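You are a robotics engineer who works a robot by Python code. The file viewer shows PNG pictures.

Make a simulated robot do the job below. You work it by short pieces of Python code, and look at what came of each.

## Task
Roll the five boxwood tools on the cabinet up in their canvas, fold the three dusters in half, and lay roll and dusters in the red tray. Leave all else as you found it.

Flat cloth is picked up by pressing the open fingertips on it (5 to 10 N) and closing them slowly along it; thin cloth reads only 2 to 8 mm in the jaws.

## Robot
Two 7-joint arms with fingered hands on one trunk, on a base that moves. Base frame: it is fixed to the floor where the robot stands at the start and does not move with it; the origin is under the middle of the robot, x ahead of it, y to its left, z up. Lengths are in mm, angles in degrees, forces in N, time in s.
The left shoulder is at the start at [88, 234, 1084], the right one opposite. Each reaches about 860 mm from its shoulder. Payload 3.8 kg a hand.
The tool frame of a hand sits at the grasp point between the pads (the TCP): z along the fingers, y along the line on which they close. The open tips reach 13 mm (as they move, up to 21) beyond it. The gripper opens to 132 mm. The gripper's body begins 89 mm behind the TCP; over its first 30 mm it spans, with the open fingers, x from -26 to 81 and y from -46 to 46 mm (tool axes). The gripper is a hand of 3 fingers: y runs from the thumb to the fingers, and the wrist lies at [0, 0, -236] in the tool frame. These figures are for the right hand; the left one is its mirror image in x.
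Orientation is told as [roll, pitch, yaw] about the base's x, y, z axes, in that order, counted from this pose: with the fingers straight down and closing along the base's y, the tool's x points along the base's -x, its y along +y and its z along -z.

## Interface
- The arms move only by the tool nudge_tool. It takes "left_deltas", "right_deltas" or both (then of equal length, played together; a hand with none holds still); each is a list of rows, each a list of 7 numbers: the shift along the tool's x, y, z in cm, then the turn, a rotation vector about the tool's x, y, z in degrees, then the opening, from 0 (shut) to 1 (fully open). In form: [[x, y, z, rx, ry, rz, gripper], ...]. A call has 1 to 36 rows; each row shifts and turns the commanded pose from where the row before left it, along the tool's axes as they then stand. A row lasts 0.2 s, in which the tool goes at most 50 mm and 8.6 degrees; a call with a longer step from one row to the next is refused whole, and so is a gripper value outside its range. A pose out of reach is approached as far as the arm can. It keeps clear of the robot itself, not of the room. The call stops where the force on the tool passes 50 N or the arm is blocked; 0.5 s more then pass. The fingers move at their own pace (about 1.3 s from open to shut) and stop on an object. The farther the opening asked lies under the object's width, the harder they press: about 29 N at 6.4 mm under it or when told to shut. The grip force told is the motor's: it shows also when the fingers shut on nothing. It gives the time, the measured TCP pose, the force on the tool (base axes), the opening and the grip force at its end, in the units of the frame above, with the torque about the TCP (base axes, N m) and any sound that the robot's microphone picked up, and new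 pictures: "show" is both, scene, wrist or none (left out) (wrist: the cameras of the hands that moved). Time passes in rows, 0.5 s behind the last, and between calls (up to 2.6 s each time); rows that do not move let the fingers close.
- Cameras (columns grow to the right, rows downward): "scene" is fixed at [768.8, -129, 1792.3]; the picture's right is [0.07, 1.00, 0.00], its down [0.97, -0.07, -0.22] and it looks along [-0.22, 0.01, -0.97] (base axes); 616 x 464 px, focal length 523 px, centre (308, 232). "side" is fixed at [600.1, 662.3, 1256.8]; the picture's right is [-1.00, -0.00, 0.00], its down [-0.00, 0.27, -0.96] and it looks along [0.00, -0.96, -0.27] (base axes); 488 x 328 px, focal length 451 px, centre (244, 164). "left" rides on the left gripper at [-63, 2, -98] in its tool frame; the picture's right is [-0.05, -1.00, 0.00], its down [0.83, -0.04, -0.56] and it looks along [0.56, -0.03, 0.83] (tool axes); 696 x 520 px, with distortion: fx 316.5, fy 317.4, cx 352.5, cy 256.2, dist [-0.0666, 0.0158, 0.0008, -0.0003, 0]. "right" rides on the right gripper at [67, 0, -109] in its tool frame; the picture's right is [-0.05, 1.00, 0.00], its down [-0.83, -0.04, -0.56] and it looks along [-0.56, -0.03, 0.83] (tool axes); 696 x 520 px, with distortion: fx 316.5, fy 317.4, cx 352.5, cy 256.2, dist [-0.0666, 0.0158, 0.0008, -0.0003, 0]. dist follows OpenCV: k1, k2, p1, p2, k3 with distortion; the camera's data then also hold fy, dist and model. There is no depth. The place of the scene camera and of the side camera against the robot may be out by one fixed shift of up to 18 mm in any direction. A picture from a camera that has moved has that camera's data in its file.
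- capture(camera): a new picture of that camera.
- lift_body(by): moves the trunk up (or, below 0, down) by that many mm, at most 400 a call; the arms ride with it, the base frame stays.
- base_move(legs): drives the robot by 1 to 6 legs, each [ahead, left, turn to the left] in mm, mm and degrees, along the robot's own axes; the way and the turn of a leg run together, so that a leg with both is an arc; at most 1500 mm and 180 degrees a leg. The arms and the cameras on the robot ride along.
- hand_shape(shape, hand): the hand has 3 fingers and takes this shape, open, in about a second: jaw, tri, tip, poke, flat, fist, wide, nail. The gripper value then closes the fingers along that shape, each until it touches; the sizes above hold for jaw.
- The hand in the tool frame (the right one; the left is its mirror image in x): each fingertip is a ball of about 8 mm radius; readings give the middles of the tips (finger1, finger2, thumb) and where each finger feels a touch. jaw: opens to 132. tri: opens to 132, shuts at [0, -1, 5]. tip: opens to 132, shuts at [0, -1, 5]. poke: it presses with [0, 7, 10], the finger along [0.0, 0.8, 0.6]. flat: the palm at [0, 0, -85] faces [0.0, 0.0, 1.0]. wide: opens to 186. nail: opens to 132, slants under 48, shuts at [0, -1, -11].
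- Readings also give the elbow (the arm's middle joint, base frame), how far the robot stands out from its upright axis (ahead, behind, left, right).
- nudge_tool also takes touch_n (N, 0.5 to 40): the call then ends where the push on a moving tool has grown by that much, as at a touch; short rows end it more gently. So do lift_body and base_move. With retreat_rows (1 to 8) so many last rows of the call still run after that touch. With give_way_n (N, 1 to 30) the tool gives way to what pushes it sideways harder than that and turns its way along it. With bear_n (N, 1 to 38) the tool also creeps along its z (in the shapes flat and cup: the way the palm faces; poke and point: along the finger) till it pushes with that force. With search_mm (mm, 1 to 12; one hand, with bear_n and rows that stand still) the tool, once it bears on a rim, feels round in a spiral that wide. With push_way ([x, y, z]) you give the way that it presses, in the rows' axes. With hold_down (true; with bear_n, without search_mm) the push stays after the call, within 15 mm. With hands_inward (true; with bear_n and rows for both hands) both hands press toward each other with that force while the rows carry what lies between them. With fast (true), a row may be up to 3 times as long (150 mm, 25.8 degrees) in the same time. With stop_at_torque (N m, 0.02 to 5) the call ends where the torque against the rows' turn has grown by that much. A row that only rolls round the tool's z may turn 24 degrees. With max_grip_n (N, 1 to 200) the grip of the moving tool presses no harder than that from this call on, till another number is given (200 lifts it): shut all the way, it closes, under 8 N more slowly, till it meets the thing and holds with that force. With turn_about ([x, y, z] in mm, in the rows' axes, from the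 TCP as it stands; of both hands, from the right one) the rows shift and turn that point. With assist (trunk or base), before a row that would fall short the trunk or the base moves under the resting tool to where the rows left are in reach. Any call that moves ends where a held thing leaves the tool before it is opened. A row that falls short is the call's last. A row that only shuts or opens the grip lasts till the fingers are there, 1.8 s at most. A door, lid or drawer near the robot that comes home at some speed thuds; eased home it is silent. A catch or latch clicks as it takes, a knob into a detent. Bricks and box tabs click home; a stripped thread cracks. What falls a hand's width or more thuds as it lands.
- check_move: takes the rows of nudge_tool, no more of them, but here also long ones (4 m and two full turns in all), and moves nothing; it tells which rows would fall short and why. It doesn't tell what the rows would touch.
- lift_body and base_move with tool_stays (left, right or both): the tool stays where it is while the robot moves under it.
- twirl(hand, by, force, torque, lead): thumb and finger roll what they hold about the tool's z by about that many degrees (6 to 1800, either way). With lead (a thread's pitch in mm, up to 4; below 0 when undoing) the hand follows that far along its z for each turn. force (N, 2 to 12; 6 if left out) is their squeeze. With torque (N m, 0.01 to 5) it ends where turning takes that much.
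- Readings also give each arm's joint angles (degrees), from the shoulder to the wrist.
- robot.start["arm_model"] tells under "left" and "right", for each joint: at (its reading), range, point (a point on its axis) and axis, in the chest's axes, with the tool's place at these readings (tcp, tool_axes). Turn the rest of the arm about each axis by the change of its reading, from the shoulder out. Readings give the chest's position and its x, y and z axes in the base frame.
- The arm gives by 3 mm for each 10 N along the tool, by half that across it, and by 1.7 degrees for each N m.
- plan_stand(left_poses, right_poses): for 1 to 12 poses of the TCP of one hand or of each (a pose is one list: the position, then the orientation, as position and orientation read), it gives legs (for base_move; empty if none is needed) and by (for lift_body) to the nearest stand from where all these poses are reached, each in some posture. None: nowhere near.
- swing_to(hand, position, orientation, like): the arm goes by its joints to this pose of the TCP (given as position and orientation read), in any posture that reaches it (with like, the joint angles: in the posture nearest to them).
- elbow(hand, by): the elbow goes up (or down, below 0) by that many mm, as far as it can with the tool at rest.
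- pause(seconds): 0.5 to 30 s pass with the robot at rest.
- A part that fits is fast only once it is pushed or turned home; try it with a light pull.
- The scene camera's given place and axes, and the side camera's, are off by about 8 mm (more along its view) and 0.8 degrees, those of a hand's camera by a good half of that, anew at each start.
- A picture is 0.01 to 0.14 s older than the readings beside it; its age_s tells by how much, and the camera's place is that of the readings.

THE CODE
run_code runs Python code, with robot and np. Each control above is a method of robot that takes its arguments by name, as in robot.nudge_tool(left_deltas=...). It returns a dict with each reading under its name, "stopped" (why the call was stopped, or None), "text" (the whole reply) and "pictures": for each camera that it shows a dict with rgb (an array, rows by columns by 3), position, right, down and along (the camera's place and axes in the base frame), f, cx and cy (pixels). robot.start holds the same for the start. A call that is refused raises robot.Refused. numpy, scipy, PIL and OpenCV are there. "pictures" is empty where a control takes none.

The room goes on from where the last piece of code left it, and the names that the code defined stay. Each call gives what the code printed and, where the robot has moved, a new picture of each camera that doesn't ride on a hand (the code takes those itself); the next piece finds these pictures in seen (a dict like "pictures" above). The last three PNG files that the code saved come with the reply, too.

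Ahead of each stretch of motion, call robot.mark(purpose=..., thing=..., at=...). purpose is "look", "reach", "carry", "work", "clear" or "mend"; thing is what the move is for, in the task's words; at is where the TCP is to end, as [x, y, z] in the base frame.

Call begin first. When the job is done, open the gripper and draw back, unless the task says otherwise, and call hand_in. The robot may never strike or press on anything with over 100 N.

Request:
begin()

```text
The code runs in /workdir/runs/start0.
time: 0.0
left_position: [506.5, 191.0, 1072.8]
left_orientation: [0.1, 0.2, 0.2]
left_contact_force: [0.0, 0.0, 0.0]
left_torque: [0.0, 0.0, 0.0]
left_grip_width: 131.8
left_finger_force: 0.0
left_shape: jaw
left_fingertips: [[-11.5, 74.7, 5.3], [12.2, 73.7, 4.8], [-0.5, -74.7, 4.0]]
left_joint angles: [122.6, 65.1, -57.3, 90.7, 106.4, -114.9, 149.4]
left_elbow: [346.1, 405.1, 1177.2]
right_position: [417.0, -272.2, 1127.6]
right_orientation: [0.3, -0.3, 0.0]
right_contact_force: [0.0, 0.0, 0.0]
right_torque: [0.0, 0.0, 0.0]
right_grip_width: 131.8
right_finger_force: 0.0
right_shape: jaw
right_fingertips: [[11.9, 74.3, 5.5], [-12.1, 73.9, 5.4], [0.1, -74.7, 3.8]]
right_joint angles: [10.3, 140.8, 40.7, 94.5, 138.4, -96.9, -53.5]
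right_elbow: [168.9, -431.0, 1304.0]
trunk travel left (down, up): [-375.0, 107.0]
robot x, y, heading: [4.1, -1.8, 0.0]
stands out: [590.0, 280.0, 480.0, 510.0]
chest position: [41.2, 0.0, 1074.2]
chest axes: [[0.8929, 0.0, -0.4503], [0.0, 1.0, 0.0], [0.4503, 0.0, 0.8929]]
at 0 s; pictures: scene, side
```

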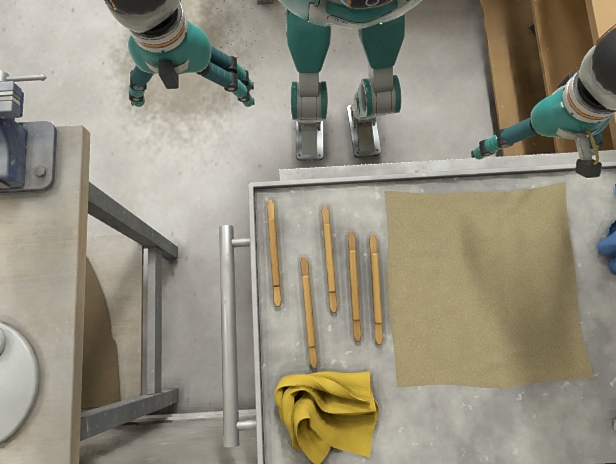

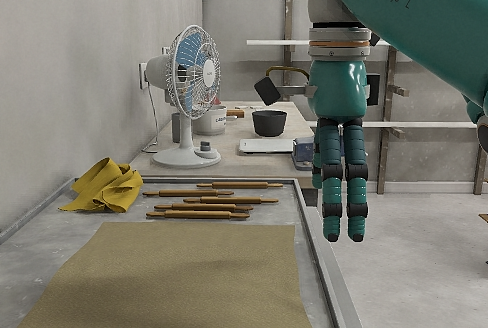

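```python
from PIL import Image
import numpy as np
print(robot.start.keys())
print(robot.start['arm_model'])
P={}
for c in ['scene','side','left','right']:
    r=robot.capture(camera=c)
    P[c]=r['pictures'][c]
    print(c,{k:v for k,v in P[c].items() if k!='rgb'})
def save(p,name,s=2,crop=None):
    im=Image.fromarray(p['rgb'] if isinstance(p,dict) else p)
    if crop: im=im.crop(crop)
    im=im.resize((int(im.width*s),int(im.height*s)),Image.LANCZOS); im.save(name)
save(P['scene'],'a.png',2);save(P['left'],'b.png',1.5);save(P['right'],'c.png',1.5)
```

```text
dict_keys(['stopped', 'text', 'time', 'left_position', 'left_orientation', 'left_contact_force', 'left_torque', 'left_grip_width', 'left_finger_force', 'left_shape', 'left_fingertips', 'left_joint angles', 'left_elbow', 'right_position', 'right_orientation', 'right_contact_force', 'right_torque', 'right_grip_width', 'right_finger_force', 'right_shape', 'right_fingertips', 'right_joint angles', 'right_elbow', 'trunk travel left (down, up)', 'robot x, y, heading', 'stands out', 'chest position', 'chest axes', 'pictures', 'arm_model'])
{'left': {'at': [122.61, 65.14, -57.26, 90.74, 106.39, -114.91, 149.36], 'range': [[-66.0, 170.0], [-23.0, 147.0], [-147.0, 147.0], [2.0, 144.0], [-164.0, 164.0], [-115.0, 115.0], [-172.0, 172.0]], 'point': [[20.0, 173.9, 0.0], [37.2, 233.6, 30.0], [91.8, 291.9, 84.6], [226.0, 405.1, 229.4], [264.5, 348.3, 301.8], [310.5, 190.5, 419.7], [335.1, 190.6, 370.6]], 'axis': [[0.0, -0.9553, -0.2955], [-0.5389, -0.249, 0.8048], [-0.5642, -0.6027, -0.5642], [0.7915, -0.2006, -0.5773], [-0.2274, 0.7801, -0.5829], [-0.7675, -0.512, -0.3858], [-0.4478, -0.0025, 0.8941]], 'slides': [False, False, False, False, False, False, False], 'tcp': [416.3, 191.1, 208.4], 'tool_axes': [[-0.8941, -0.0027, -0.4478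], [-0.0035, 1.0, 0.001], [0.4478, 0.0025, -0.8941]]}, 'right': {'at': [10.32, 140.78, 40.67, 94.49, 138.39, -96.9, -53.5], 'range': [[-66.0, 170.0], [-23.0, 147.0], [-147.0, 147.0], [2.0, 144.0], [-164.0, 164.0], [-115.0, 115.0], [-172.0, 172.0]], 'point': [[20.0, -173.9, 0.0], [23.7, -242.8, 0.3], [14.1, -304.2, 74.4], [10.9, -431.5, 263.1], [71.8, -392.7, 331.9], [204.3, -273.2, 427.4], [229.3, -273.0, 378.4]], 'axis': [[0.0, -0.9553, 0.2955], [-0.9838, -0.0529, -0.1711], [-0.0991, -0.6349, 0.7662], [-0.7543, 0.5501, 0.3583], [0.6547, 0.5905, 0.4719], [0.5321, -0.8034, 0.2671], [0.4543, 0.0048, -0.8908]], 'slides': [False, False, False, False, False, False, False], 'tcp': [311.7, -272.1, 216.8], 'tool_axes': [[-0.8908, -0.0007, -0.4543], [-0.0028, 1.0, 0.0039], [0.4543, 0.0048, -0.8908]]}}
scene {'position': array([ 768.8, -129. , 1792.3]), 'right': array([0.0676, 0.9977, 0.    ]), 'down': array([ 0.9728, -0.0659, -0.2221]), 'along': array([-0.2216,  0.015 , -0.975 ]), 'f': 523.0, 'cx': 308.0, 'cy': 232.0, 'age_s': 0.056}
side {'position': array([ 600.1,  662.3, 1256.8]), 'right': array([-1.    , -0.0045,  0.    ]), 'down': array([-0.0012,  0.2688, -0.9632]), 'along': array([ 0.0044, -0.9632, -0.2688]), 'f': 450.6, 'cx': 244.0, 'cy': 164.0, 'age_s': 0.055}
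left {'position': array([ 569.8,  193.6, 1170. ]), 'right': array([ 5.410e-02, -9.985e-01, -8.000e-04]), 'down': array([-0.8267, -0.0452,  0.5608]), 'along': array([-0.56  , -0.0296, -0.828 ]), 'f': 316.5, 'cx': 352.5, 'cy': 256.2, 'fy': 317.4, 'dist': array([-0.0666,  0.0158,  0.0008, -0.0003,  0.    ]), 'model': 'radial', 'age_s': 0.047}
right {'position': array([ 350.5, -273. , 1236.9]), 'right': array([0.0546, 0.9985, 0.0031]), 'down': array([ 0.8263, -0.047 ,  0.5613]), 'along': array([ 0.5607, -0.0281, -0.8276]), 'f': 316.5, 'cx': 352.5, 'cy': 256.2, 'fy': 317.4, 'dist': array([-0.0666,  0.0158,  0.0008, -0.0003,  0.    ]), 'model': 'radial', 'age_s': 0.022}
at 0 s; pictures: a.png, b.png, c.png
```

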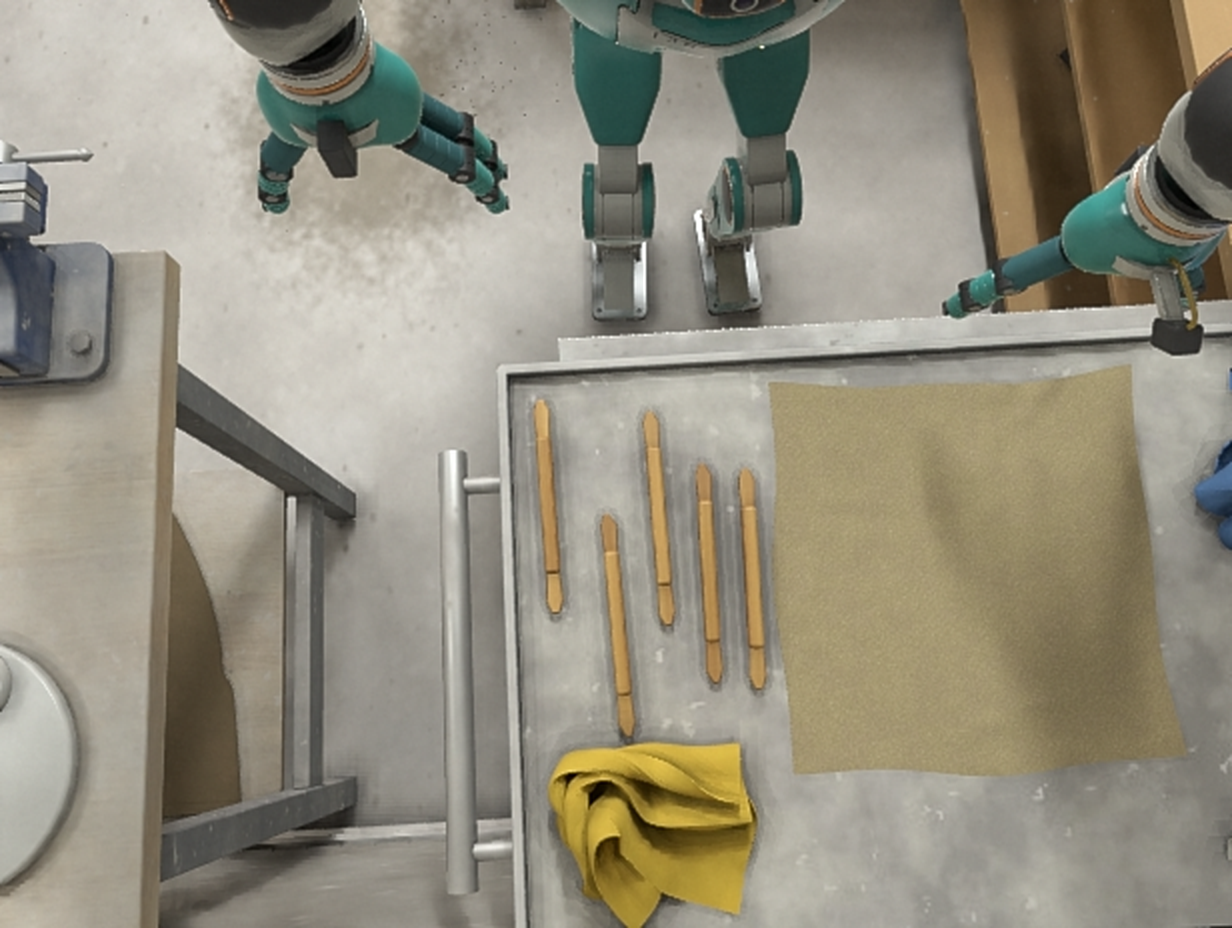

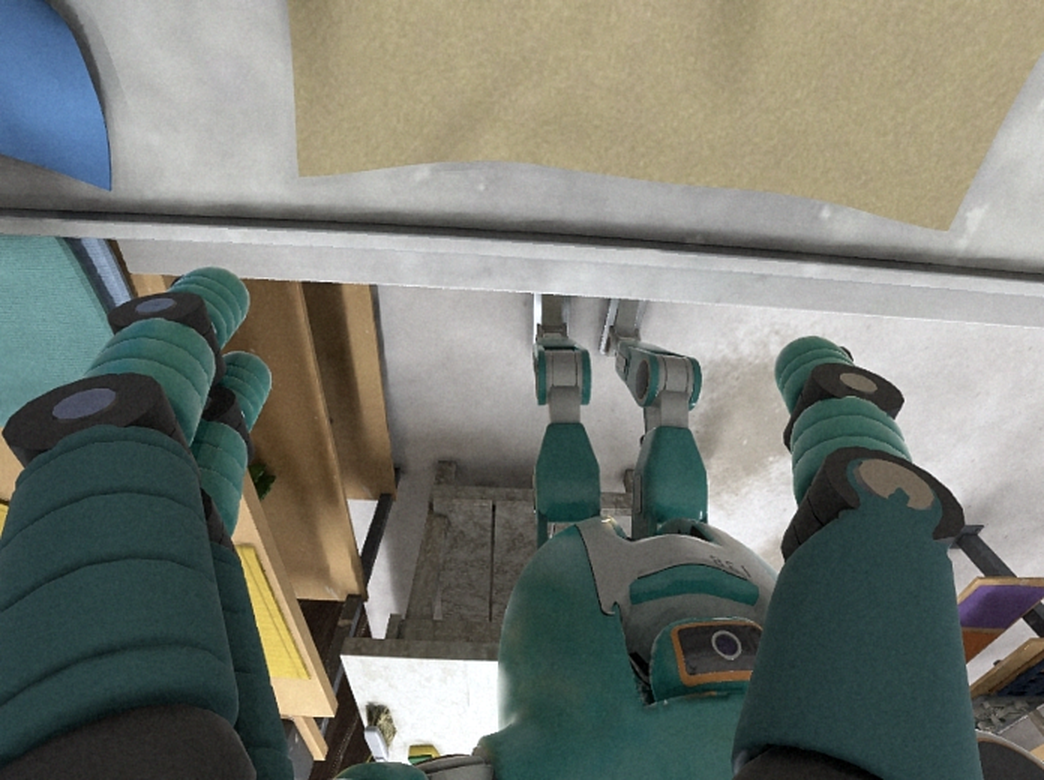

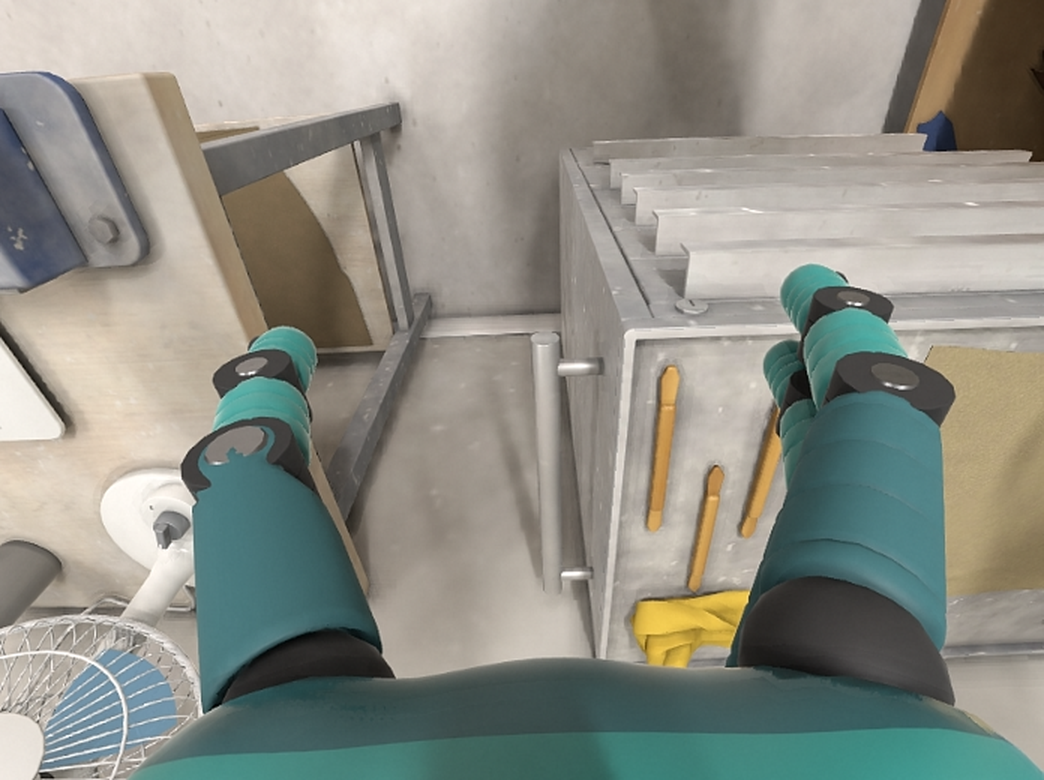

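```python
import cv2
from scipy.spatial.transform import Rotation as Rot
def ray(p,u,v):
    if 'dist' in p:
        K=np.array([[p['f'],0,p['cx']],[0,p['fy'],p['cy']],[0,0,1.]])
        x,y=cv2.undistortPoints(np.array([[[u,v]]],float),K,np.array(p['dist']))[0,0]
    else:
        x=(u-p['cx'])/p['f'];y=(v-p['cy'])/p['f']
    d=p['along']+x*p['right']+y*p['down']
    return np.array(p['position']),d/np.linalg.norm(d)
def onz(p,u,v,z):
    o,d=ray(p,u,v); return o+d*(z-o[2])/d[2]
def proj(p,X):
    X=np.atleast_2d(np.array(X,float))-p['position']
    c=np.stack([X@p['right'],X@p['down'],X@p['along']],1)
    x=c[:,0]/c[:,2];y=c[:,1]/c[:,2]
    if 'dist' in p:
        k1,k2,p1,p2,k3=p['dist'];r2=x*x+y*y;g=1+k1*r2+k2*r2**2+k3*r2**3
        x,y=x*g+2*p1*x*y+p2*(r2+2*x*x),y*g+p1*(r2+2*y*y)+2*p2*x*y
        return np.stack([x*p['f']+p['cx'],y*p['fy']+p['cy']],1)
    return np.stack([x*p['f']+p['cx'],y*p['f']+p['cy']],1)
def tri(*obs):
    A=np.zeros((3,3));b=np.zeros(3);rs=[]
    for p,u,v in obs:
        o,d=ray(p,u,v);M=np.eye(3)-np.outer(d,d);A+=M;b+=M@o;rs.append((o,M))
    X=np.linalg.solve(A,b)
    return X.round(1),[round(float(np.linalg.norm(M@(X-o))),1) for o,M in rs]
S,D,L,R=P['scene'],P['side'],P['left'],P['right']
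print('canvas near right',tri((S,385,191),(D,295,225),(L,948/1.5,230/1.5),(R,932/1.5,346/1.5)))
print('canvas near right S,D',tri((S,385,191),(D,295,225)))
print('canvas near right L,R',tri((L,948/1.5,230/1.5),(R,932/1.5,346/1.5)))
print('canvas near left',tri((S,565,182.5),(L,299/1.5,176/1.5)))
print('canvas far right',tri((S,397,386.5),(D,103,222.5)))
print('tool1 near',tri((S,270.5,200),(R,671/1.5,366/1.5),(D,283,185)))
print('tool1 far',tri((S,278,307),(R,654/1.5,531/1.5),(D,197,185)))
save(D,'a.png',3)
```

```text
canvas near right (array([522.5,   6.1, 967.7]), [8.7, 6.1, 2.4, 9.2])
canvas near right S,D (array([523.8,  13.2, 977.4]), [0.0, 0.0])
canvas near right L,R (array([5.224e+02, 3.000e-01, 9.604e+02]), [1.0, 1.0])
canvas near left (array([ 565.3,  224.2, 1119. ]), [9.3, 9.3])
canvas far right (array([8.281e+02, 3.000e-01, 9.755e+02]), [1.4, 1.4])
tool1 near (array([ 524.7, -181. ,  973.9]), [7.3, 7.3, 5.1])
tool1 far (array([ 696.1, -176.9,  973.5]), [6.5, 7.1, 5.9])
at 0 s; pictures: a.png
```

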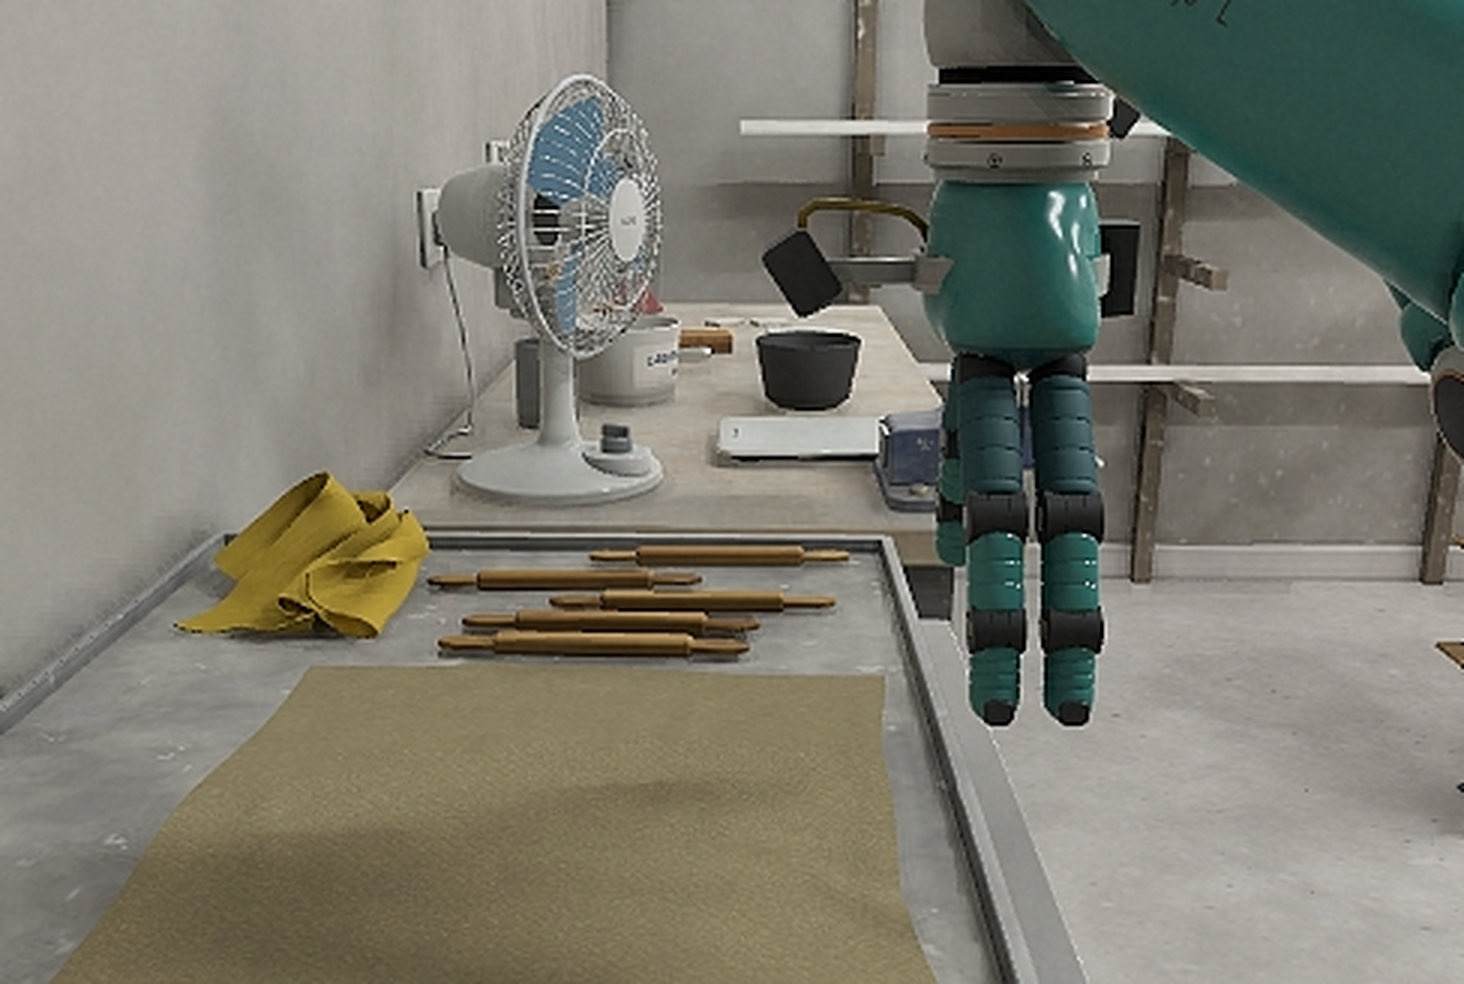

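```python
save(L,'a.png',4,(0,120,280,520))
save(S,'b.png',5,(440,0,616,300))
save(D,'c.png',6,(150,70,330,200))
for nm,(u,v) in dict(cab_nr=(249,183),cab_nl=(615,163),handle=(279,169),can1=(385,191),can2=(565,182.5),can3=(593,377),can4=(397,386.5),blue=(598,247)).items():
    print(nm,onz(S,u,v,968).round())
for nm,(u,v) in dict(can1=(948,230),can2=(299,176),blue=(110,190)).items():
    print(nm,onz(L,u/1.5,v/1.5,962).round())
for z in (0,200,700,900):
    print(z,onz(S,490,100,z).round(),onz(S,592,10,z).round(),onz(L,335/1.5,715/1.5,z).round(),onz(L,118/1.5,245/1.5,z).round(),onz(L,392/1.5,497/1.5,z).round())
```

```text
cab_nr [ 492. -208.  968.]
cab_nl [498. 402. 968.]
handle [ 471. -157.  968.]
can1 [521.  15. 968.]
can2 [526. 313. 968.]
can3 [836. 301. 968.]
can4 [830.   2. 968.]
blue [638. 347. 968.]
can1 [524.   1. 962.]
can2 [528. 287. 962.]
blue [521. 372. 962.]
0 [-96. 610.  -0.] [-448. 1061.    0.] [-2689.  1191.     0.] [ 155. 1236.    0.] [-733.  615.    0.]
200 [  0. 527. 200.] [-312.  928.  200.] [-2132.  1021.   200.] [ 226. 1058.  200.] [-511.  543.  200.]
700 [242. 321. 700.] [ 27. 596. 700.] [-739.  594.  700.] [403. 613. 700.] [ 46. 363. 700.]
900 [338. 239. 900.] [163. 463. 900.] [-182.  424.  900.] [474. 434. 900.] [269. 291. 900.]
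at 0 s; pictures: a.png, b.png, c.png
```

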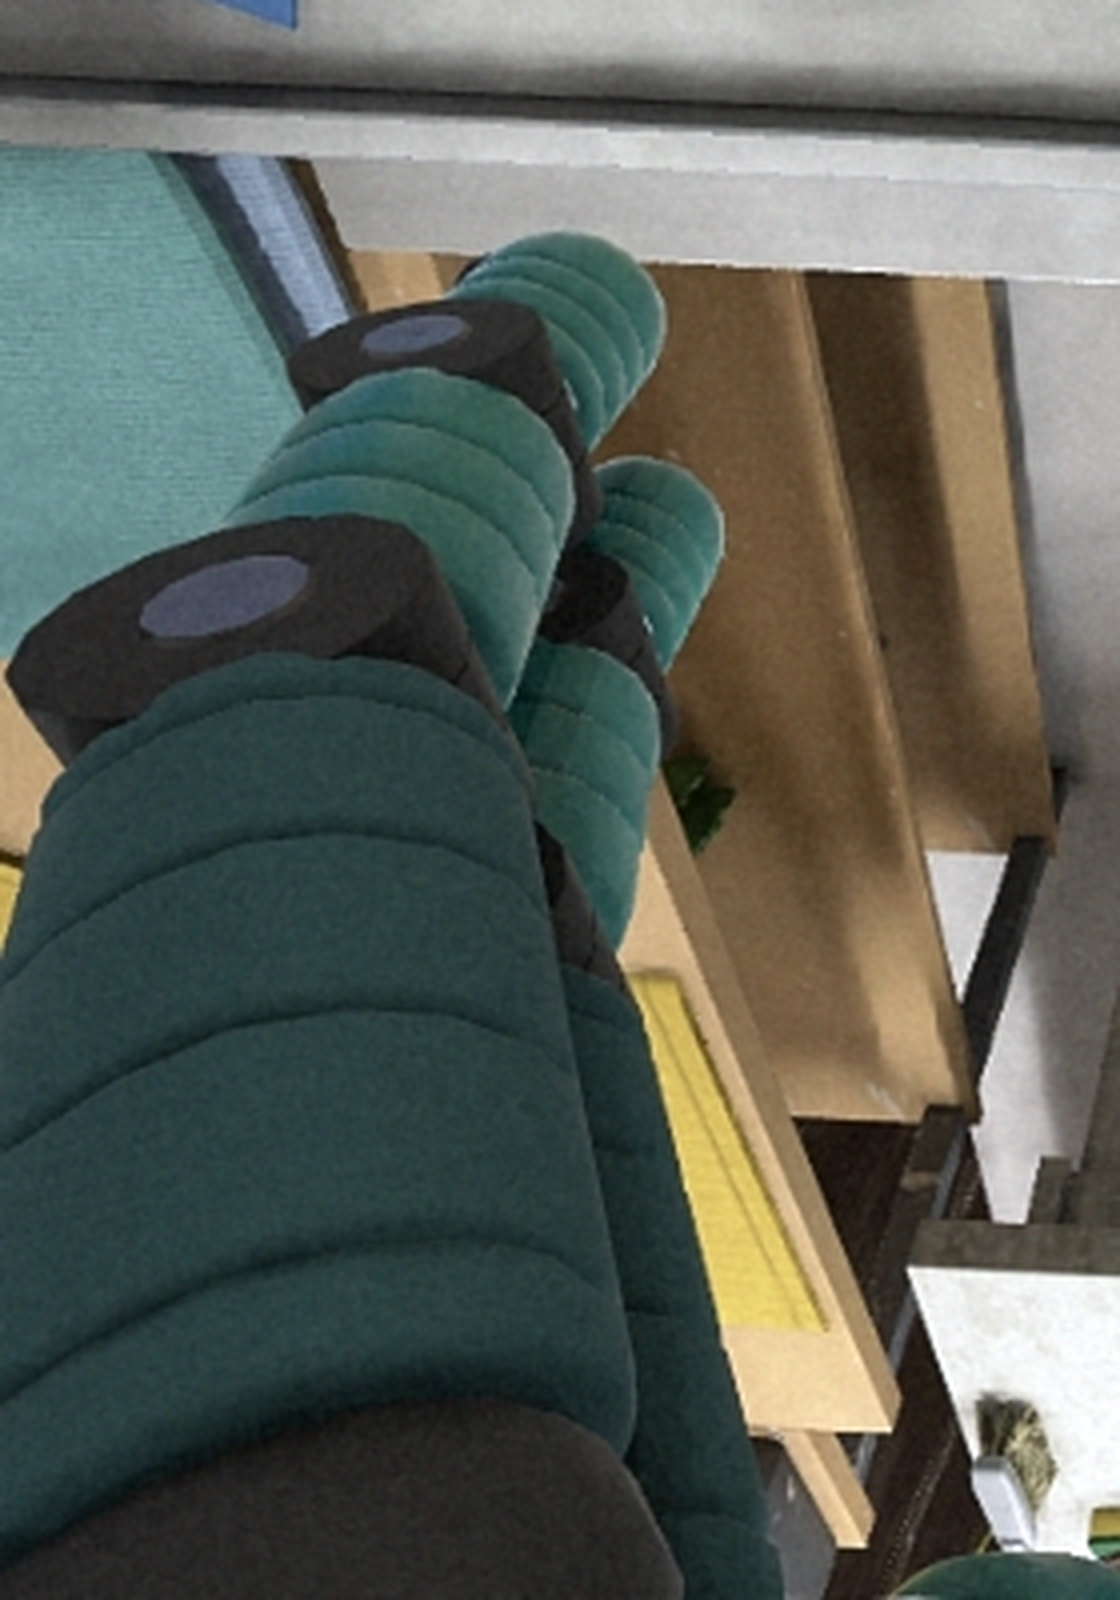

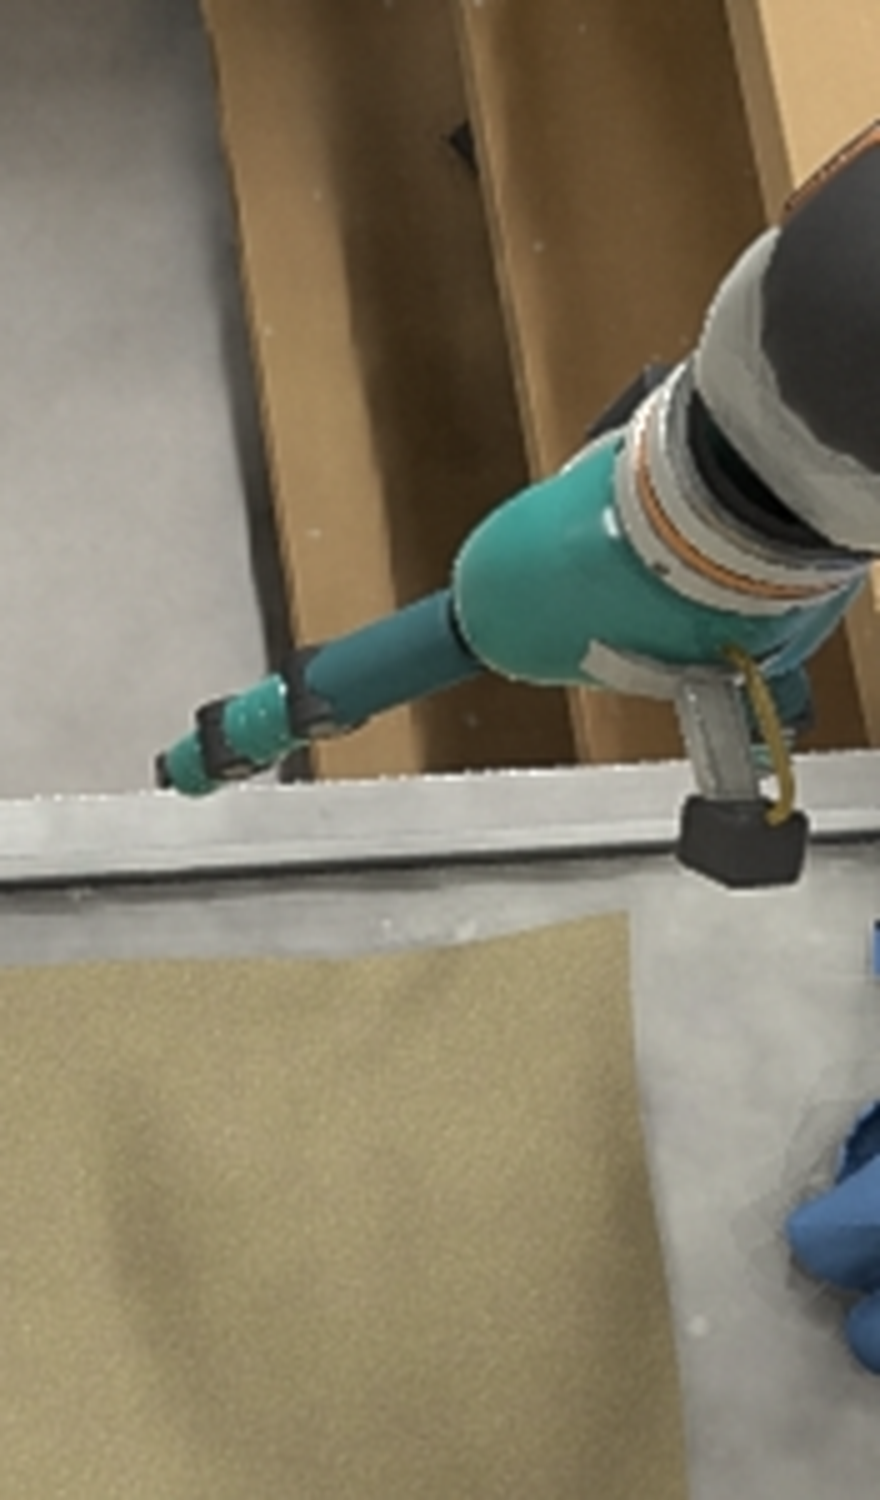

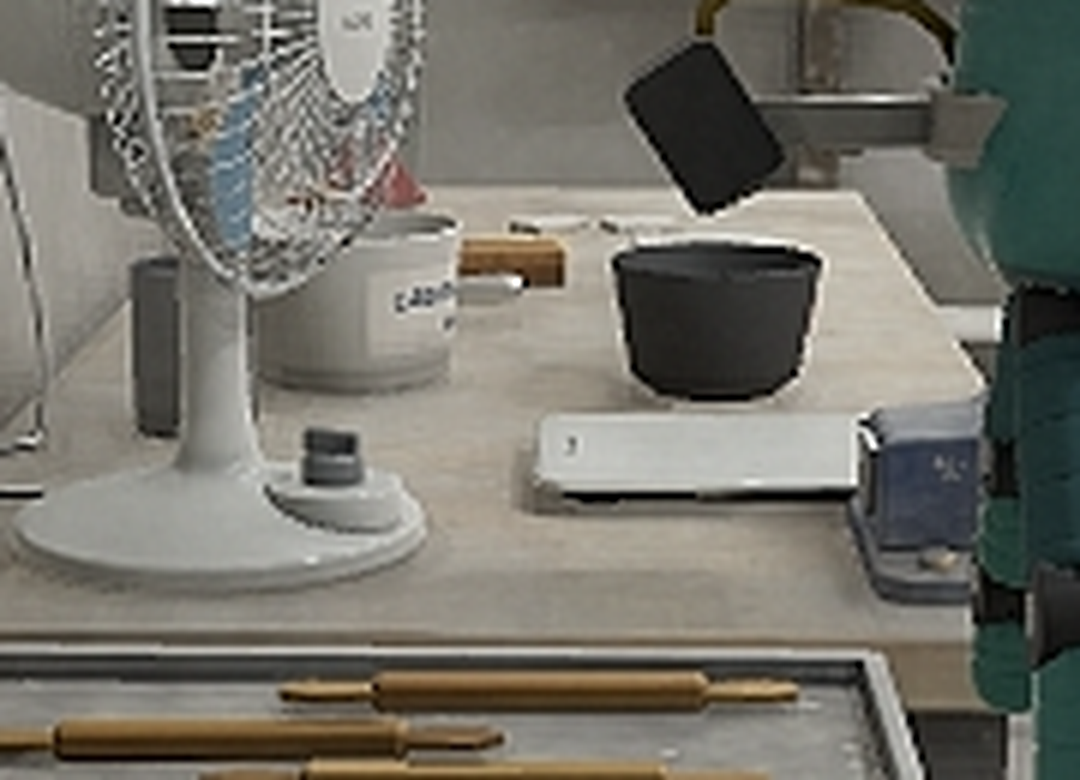

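```python
R0=np.diag([-1.,1,-1])
def ori2R(o): return Rot.from_euler('xyz',o,degrees=True).as_matrix()@R0
def R2ori(M): return Rot.from_matrix(M@R0.T).as_euler('xyz',degrees=True)
AM=robot.start['arm_model']
def fk(h,q):
    m=AM[h];Rm=np.eye(3);t=np.zeros(3);pts=[];axs=[]
    for i in range(7):
        a=np.array(m['axis'][i]);a/=np.linalg.norm(a);p=np.array(m['point'][i])
        pts.append(Rm@p+t);axs.append(Rm@a)
        Ri=Rot.from_rotvec(a*np.radians(q[i]-m['at'][i])).as_matrix()
        t=t+Rm@(p-Ri@p);Rm=Rm@Ri
    return Rm@np.array(m['tcp'])+t,Rm@np.array(m['tool_axes']).T,np.array(pts),np.array(axs)
st=robot.start
C=np.array(st['chest axes']).T;c0=np.array(st['chest position'])
for h in ('left','right'):
    p,M,pts,_=fk(h,st[h+'_joint angles']);print(C@p+c0,R2ori(C@M).round(1),(pts@C.T+c0).round())
print(robot.plan_stand(right_poses=[[610,-185,972,0,0,0],[710,-130,972,0,0,0],[680,60,972,0,0,0]]))
print(robot.plan_stand(right_poses=[[610,-185,972,0,0,0],[710,-130,972,0,0,0],[680,60,972,0,0,0],[850,60,972,0,0,90]],left_poses=[[850,230,972,0,0,-90],[540,230,972,0,0,-90]]))
save(S,'a.png',8,(260,360,400,464))
save(D,'b.png',10,(50,145,160,225))
```

```text
[ 506.83383064  190.9299352  1072.515303  ] [0.1 0.2 0.2] [[  59.  174. 1065.]
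 [  88.  234. 1084.]
 [ 161.  292. 1108.]
 [ 346.  405. 1177.]
 [ 413.  348. 1224.]
 [ 508.  190. 1309.]
 [ 508.  190. 1254.]]
[ 417.08574342 -271.90053825 1127.39959339] [ 0.3 -0.2  0.1] [[  59. -174. 1065.]
 [  62. -243. 1064.]
 [  87. -304. 1134.]
 [ 169. -431. 1304.]
 [ 255. -393. 1338.]
 [ 416. -273. 1364.]
 [ 416. -273. 1309.]]
{'stopped': None, 'text': 'legs: [[225.0, 75.0, 0.0]]\nby: 0.0', 'legs': [[225.0, 75.0, 0.0]], 'by': 0.0, 'pictures': {}}
{'stopped': None, 'text': 'legs: [[300.0, 75.0, 0.0]]\nby: 100.0', 'legs': [[300.0, 75.0, 0.0]], 'by': 100.0, 'pictures': {}}
at 0 s; pictures: scene, side, a.png, b.png
```

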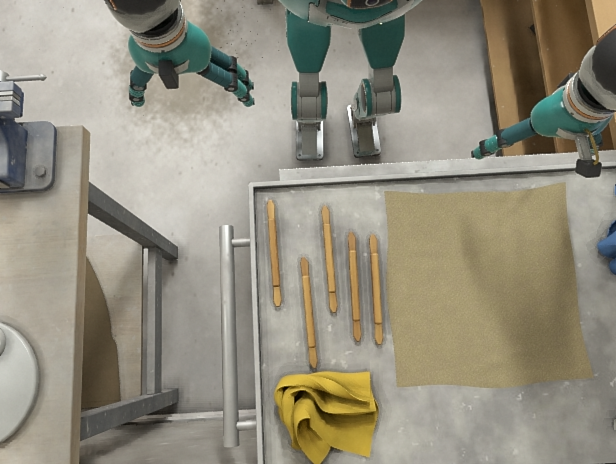

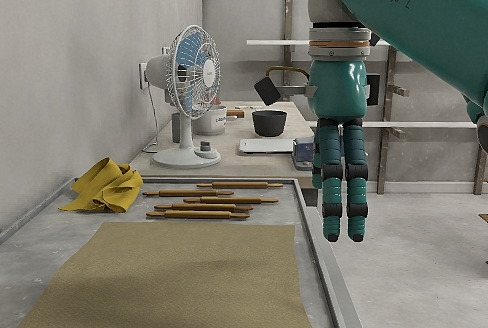

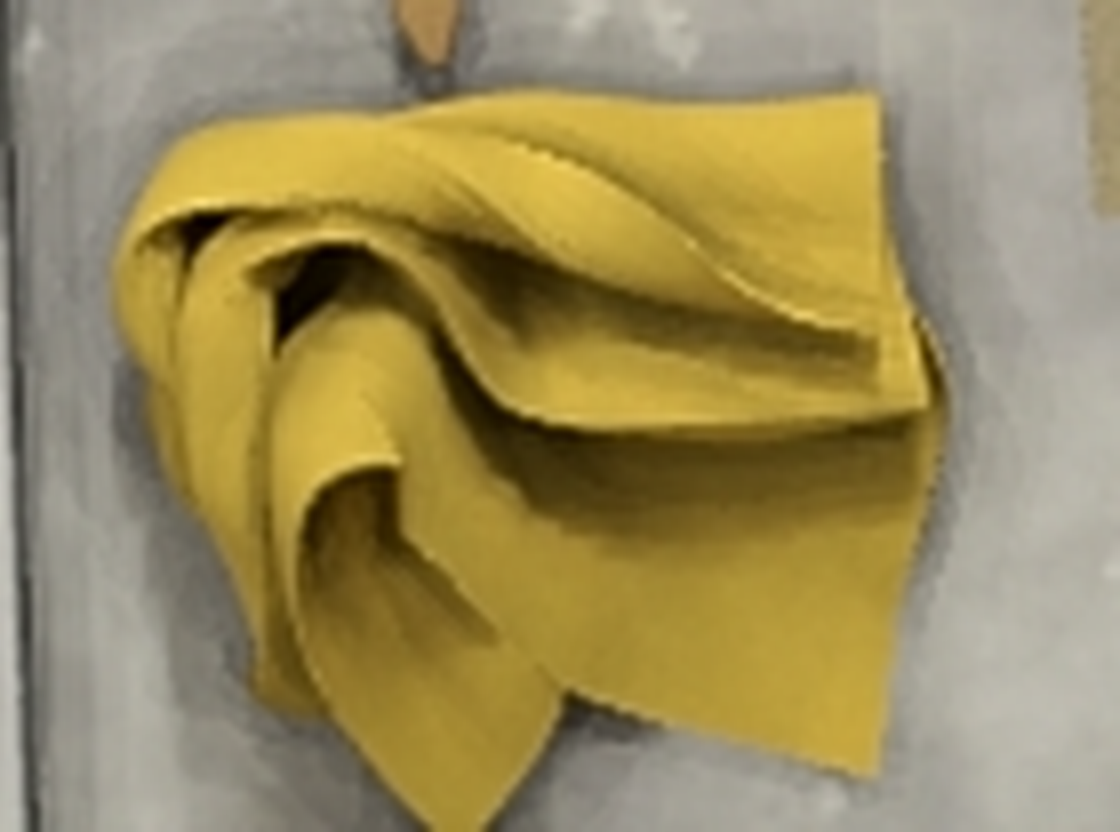

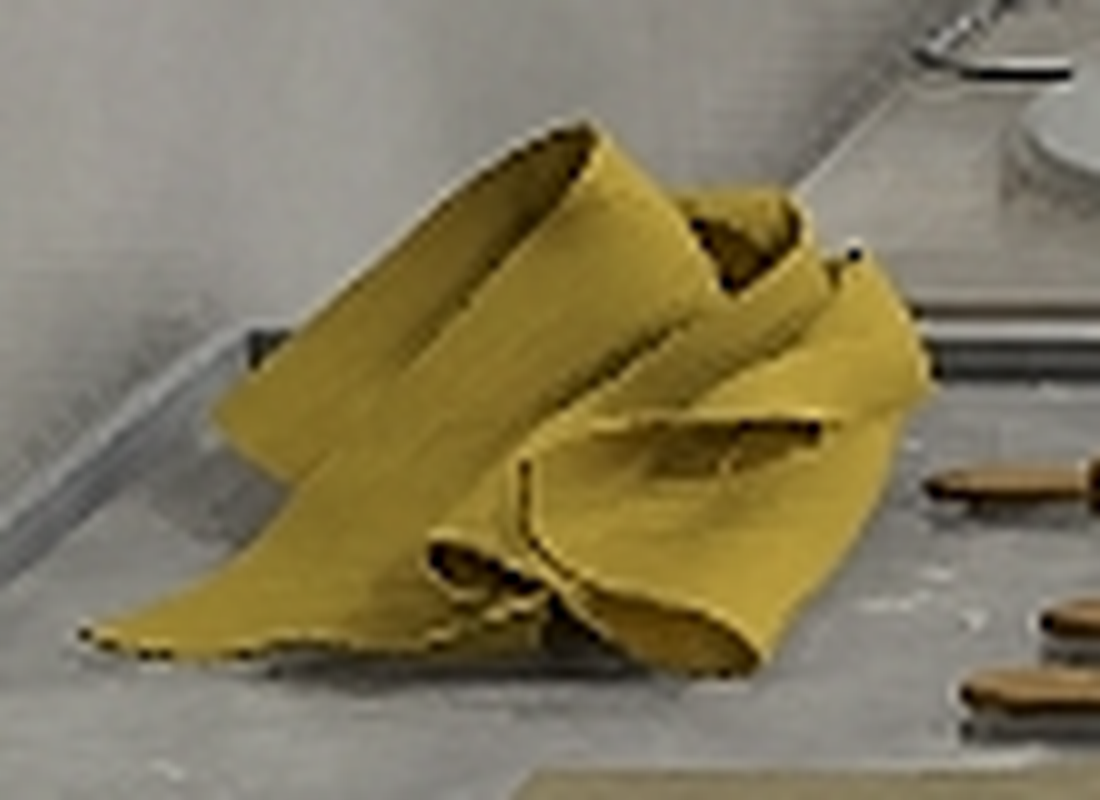

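```python
ST=dict(robot.start)
def upd(r,show=True):
    global ST
    ST.update({k:v for k,v in r.items() if k not in('pictures',)})
    if show: brief(r)
    return r
def brief(r):
    print('t',r.get('time'),'stopped:',r.get('stopped'))
    for h in('left','right'):
        if h+'_position' in r:
            print(' ',h,r[h+'_position'],r[h+'_orientation'],'F',r[h+'_contact_force'],'w',r[h+'_grip_width'],'gf',r[h+'_finger_force'],'q',r.get(h+'_joint angles'))
robot.mark(purpose='reach',thing='boxwood tools',at=[417,-272,1227])
r=robot.lift_body(by=100);upd(r,False);print(r['text'])
```

```text
time: 1.8
left_position: [508.4, 191.0, 1169.5]
left_orientation: [0.1, 0.6, 0.1]
left_contact_force: [0.1, -0.2, 0.1]
left_torque: [0.04, 0.01, -0.02]
left_grip_width: 131.8
left_finger_force: 0.0
left_shape: jaw
left_fingertips: [[-11.5, 74.7, 5.3], [12.2, 73.7, 4.8], [-0.5, -74.7, 4.0]]
left_joint angles: [102.7, 53.1, -55.4, 76.3, 98.2, -115.1, 139.5]
left_elbow: [311.1, 374.9, 1277.9]
right_position: [418.7, -271.9, 1225.2]
right_orientation: [0.1, -0.1, 0.1]
right_contact_force: [0.1, 0.0, 0.1]
right_torque: [-0.02, 0.0, 0.01]
right_grip_width: 131.8
right_finger_force: 0.1
right_shape: jaw
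right_fingertips: [[11.9, 74.3, 5.5], [-12.1, 73.9, 5.4], [0.1, -74.7, 3.8]]
right_joint angles: [-28.2, 146.8, 56.6, 82.5, 135.0, -95.9, -58.6]
right_elbow: [154.8, -408.0, 1408.9]
trunk travel left (down, up): [-475.0, 7.0]
robot x, y, heading: [4.2, -1.8, 0.0]
stands out: [600.0, 280.0, 450.0, 490.0]
chest position: [-11.1, 0.2, 1178.9]
chest axes: [[0.9884, 0.0, -0.1517], [0.0, 1.0, -0.0001], [0.1517, 0.0001, 0.9884]]
at 2 s; pictures: scene, side
```

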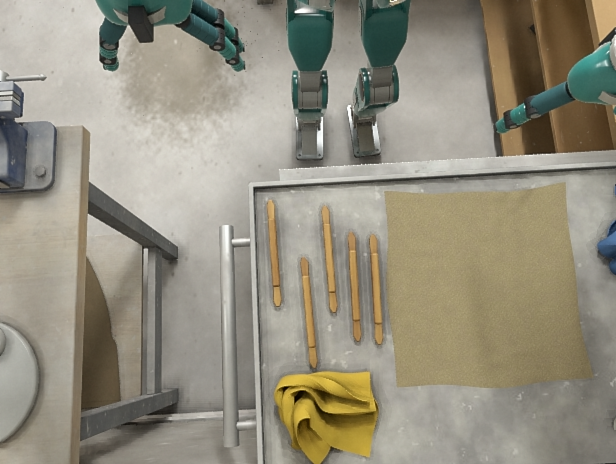

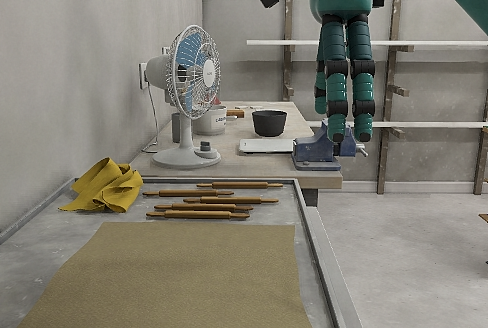

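```python
from scipy.optimize import least_squares
def chest():
    return np.array(ST['chest axes']).T,np.array(ST['chest position'])
def fkw(h,q,off=(0,0,0)):
    C,c0=chest();c0=c0+np.array(off);p,M,pts,ax=fk(h,q);return C@p+c0,C@M,pts@C.T+c0,ax@C.T
def ik(h,pos,M,q0,off=(0,0,0),it=60,marg=2):
    lim=np.array(AM[h]['range']);lo=lim[:,0]+marg;hi=lim[:,1]-marg
    q=np.clip(np.array(q0,float),lo,hi)
    for k in range(it):
        p,Mq,pts,ax=fkw(h,q,off)
        e=np.r_[(np.array(pos)-p),300*Rot.from_matrix(M@Mq.T).as_rotvec()]
        if np.linalg.norm(e)<0.5: break
        J=np.vstack([np.cross(ax,p-pts).T,300*ax.T])
        act=np.ones(7,bool)
        for _ in range(3):
            Ja=J*act;dq=Ja.T@np.linalg.solve(Ja@Ja.T+100*np.eye(6),e)
            dq=np.degrees(dq);bad=((q<=lo+1e-6)&(dq<0))|((q>=hi-1e-6)&(dq>0))
            if not bad.any():break
            act&=~bad
        dq*=min(1,20/max(1e-9,np.abs(dq).max()))
        q=np.clip(q+dq,lo,hi)
    return q,np.linalg.norm(e)
def grab(*cams):
    for c in cams: P[c]=robot.capture(camera=c)['pictures'][c]
    return [P[c] for c in cams]
L1,R1,S1,D1=grab('left','right','scene','side')
save(L1,'a.png',1.5);save(R1,'b.png',1.5)
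off=(260,110,0)
for h,y in(('left',230),('right',60),('right',-150)):
  for yaw in(-135,-90,-45,0,45,90,135,180):
    s=''
    for x in (540,620,700,780,860):
        q0=np.array(ST[h+'_joint angles']);q0[6]=np.clip(q0[6]+(yaw if yaw!=180 else (-180 if h=='left' else 180)),-170,170)
        q,e=ik(h,[x,y,972],ori2R([0,0,yaw]),q0,off)
        s+=f' | {e:4.0f} q6 {q[5]:4.0f} q7 {q[6]:4.0f}'
    print(h,y,yaw,s)
```

```text
left 230 -135  |    0 q6  -95 q7   55 |    0 q6  -96 q7   40 |    0 q6  -96 q7   26 |    0 q6  -96 q7   12 |    0 q6  -95 q7   -6
left 230 -90  |    0 q6  -95 q7  100 |    0 q6  -96 q7   85 |    0 q6  -96 q7   71 |    0 q6  -96 q7   57 |    0 q6  -95 q7   39
left 230 -45  |    0 q6  -95 q7  145 |    0 q6  -96 q7  130 |    0 q6  -96 q7  116 |    0 q6  -96 q7  102 |    0 q6  -95 q7   84
left 230 0  |    0 q6  -28 q7  168 |    0 q6  -62 q7  170 |    0 q6  -96 q7  161 |    0 q6  -96 q7  147 |    0 q6  -95 q7  129
left 230 45  |   62 q6  -28 q7  170 |   45 q6  -38 q7  170 |   16 q6  -42 q7  170 |    0 q6  -51 q7  169 |    0 q6  -73 q7  168
left 230 90  |  205 q6  -23 q7  170 |  182 q6  -34 q7  170 |  162 q6  -43 q7  170 |  146 q6  -53 q7  170 |  109 q6  -93 q7  170
left 230 135  |  269 q6   18 q7  170 |  276 q6   24 q7  170 |  295 q6   29 q7  170 |  316 q6    4 q7  170 |  299 q6  -86 q7  170
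left 230 180  |    0 q6  -95 q7   10 |    0 q6  -96 q7   -5 |    0 q6  -96 q7  -19 |    0 q6  -96 q7  -33 |    0 q6  -95 q7  -51
right 60 -135  |  214 q6  -16 q7 -170 |  227 q6   -9 q7 -170 |  241 q6   -9 q7 -170 |  167 q6   55 q7  -77 |  213 q6   51 q7  -93
right 60 -90  |   88 q6  -61 q7   87 |  104 q6  -60 q7   76 |  131 q6  -58 q7   66 |  167 q6  -55 q7   58 |  213 q6  -51 q7   62
right 60 -45  |   88 q6  -61 q7   42 |  104 q6  -60 q7   31 |  131 q6  -58 q7   21 |  167 q6  -55 q7   13 |  213 q6  -51 q7   -3
right 60 0  |   88 q6  -61 q7   -3 |  104 q6  -60 q7  -14 |  131 q6  -58 q7  -24 |  167 q6  -55 q7  -32 |  213 q6  -51 q7  -28
right 60 45  |   88 q6  -61 q7  -48 |  104 q6  -60 q7  -59 |  131 q6  -58 q7  -69 |  167 q6  -55 q7  -77 |  213 q6  -51 q7  -73
right 60 90  |  215 q6   -9 q7  170 |  221 q6  -19 q7  170 |  230 q6  -26 q7  170 |  251 q6  -20 q7  170 |  275 q6  -39 q7  170
right 60 135  |  154 q6  -41 q7  170 |  156 q6  -40 q7  170 |  167 q6  -60 q7  170 |  181 q6  -53 q7  170 |  216 q6  -51 q7  170
right 60 180  |   90 q6  -61 q7  170 |  104 q6  -60 q7  166 |  131 q6  -58 q7  156 |  167 q6  -55 q7  148 |  213 q6  -51 q7  152
right -150 -135  |    0 q6   44 q7  -80 |    0 q6   53 q7  -86 |    6 q6   68 q7  -91 |   56 q6   64 q7  -99 |  111 q6   60 q7 -104
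right -150 -90  |    0 q6  -44 q7   55 |    0 q6  -53 q7   49 |    6 q6  -68 q7   44 |   56 q6  -64 q7   36 |  111 q6  -60 q7   31
right -150 -45  |    0 q6  -52 q7   15 |    0 q6  -53 q7    4 |    6 q6  -68 q7   -1 |   56 q6  -64 q7   -9 |  111 q6  -60 q7  -14
right -150 0  |    0 q6  -59 q7  -27 |    0 q6  -57 q7  -39 |    6 q6  -68 q7  -46 |   56 q6  -64 q7  -54 |  111 q6  -60 q7  -59
right -150 45  |    0 q6  -64 q7  -71 |    0 q6  -63 q7  -81 |    6 q6  -68 q7  -91 |   56 q6  -64 q7  -99 |  111 q6  -60 q7 -104
right -150 90  |  112 q6  -29 q7  170 |  115 q6  -35 q7  170 |  123 q6  -43 q7  170 |  138 q6  -50 q7  170 |  163 q6  -53 q7  170
right -150 135  |   36 q6  -42 q7  170 |   28 q6  -50 q7  170 |   25 q6  -64 q7  170 |   56 q6  -64 q7  170 |  111 q6  -60 q7  166
right -150 180  |    0 q6  -59 q7  153 |    0 q6  -57 q7  141 |    6 q6  -68 q7  134 |   56 q6  -64 q7  126 |  111 q6  -60 q7  121
at 2 s; pictures: a.png, b.png
```

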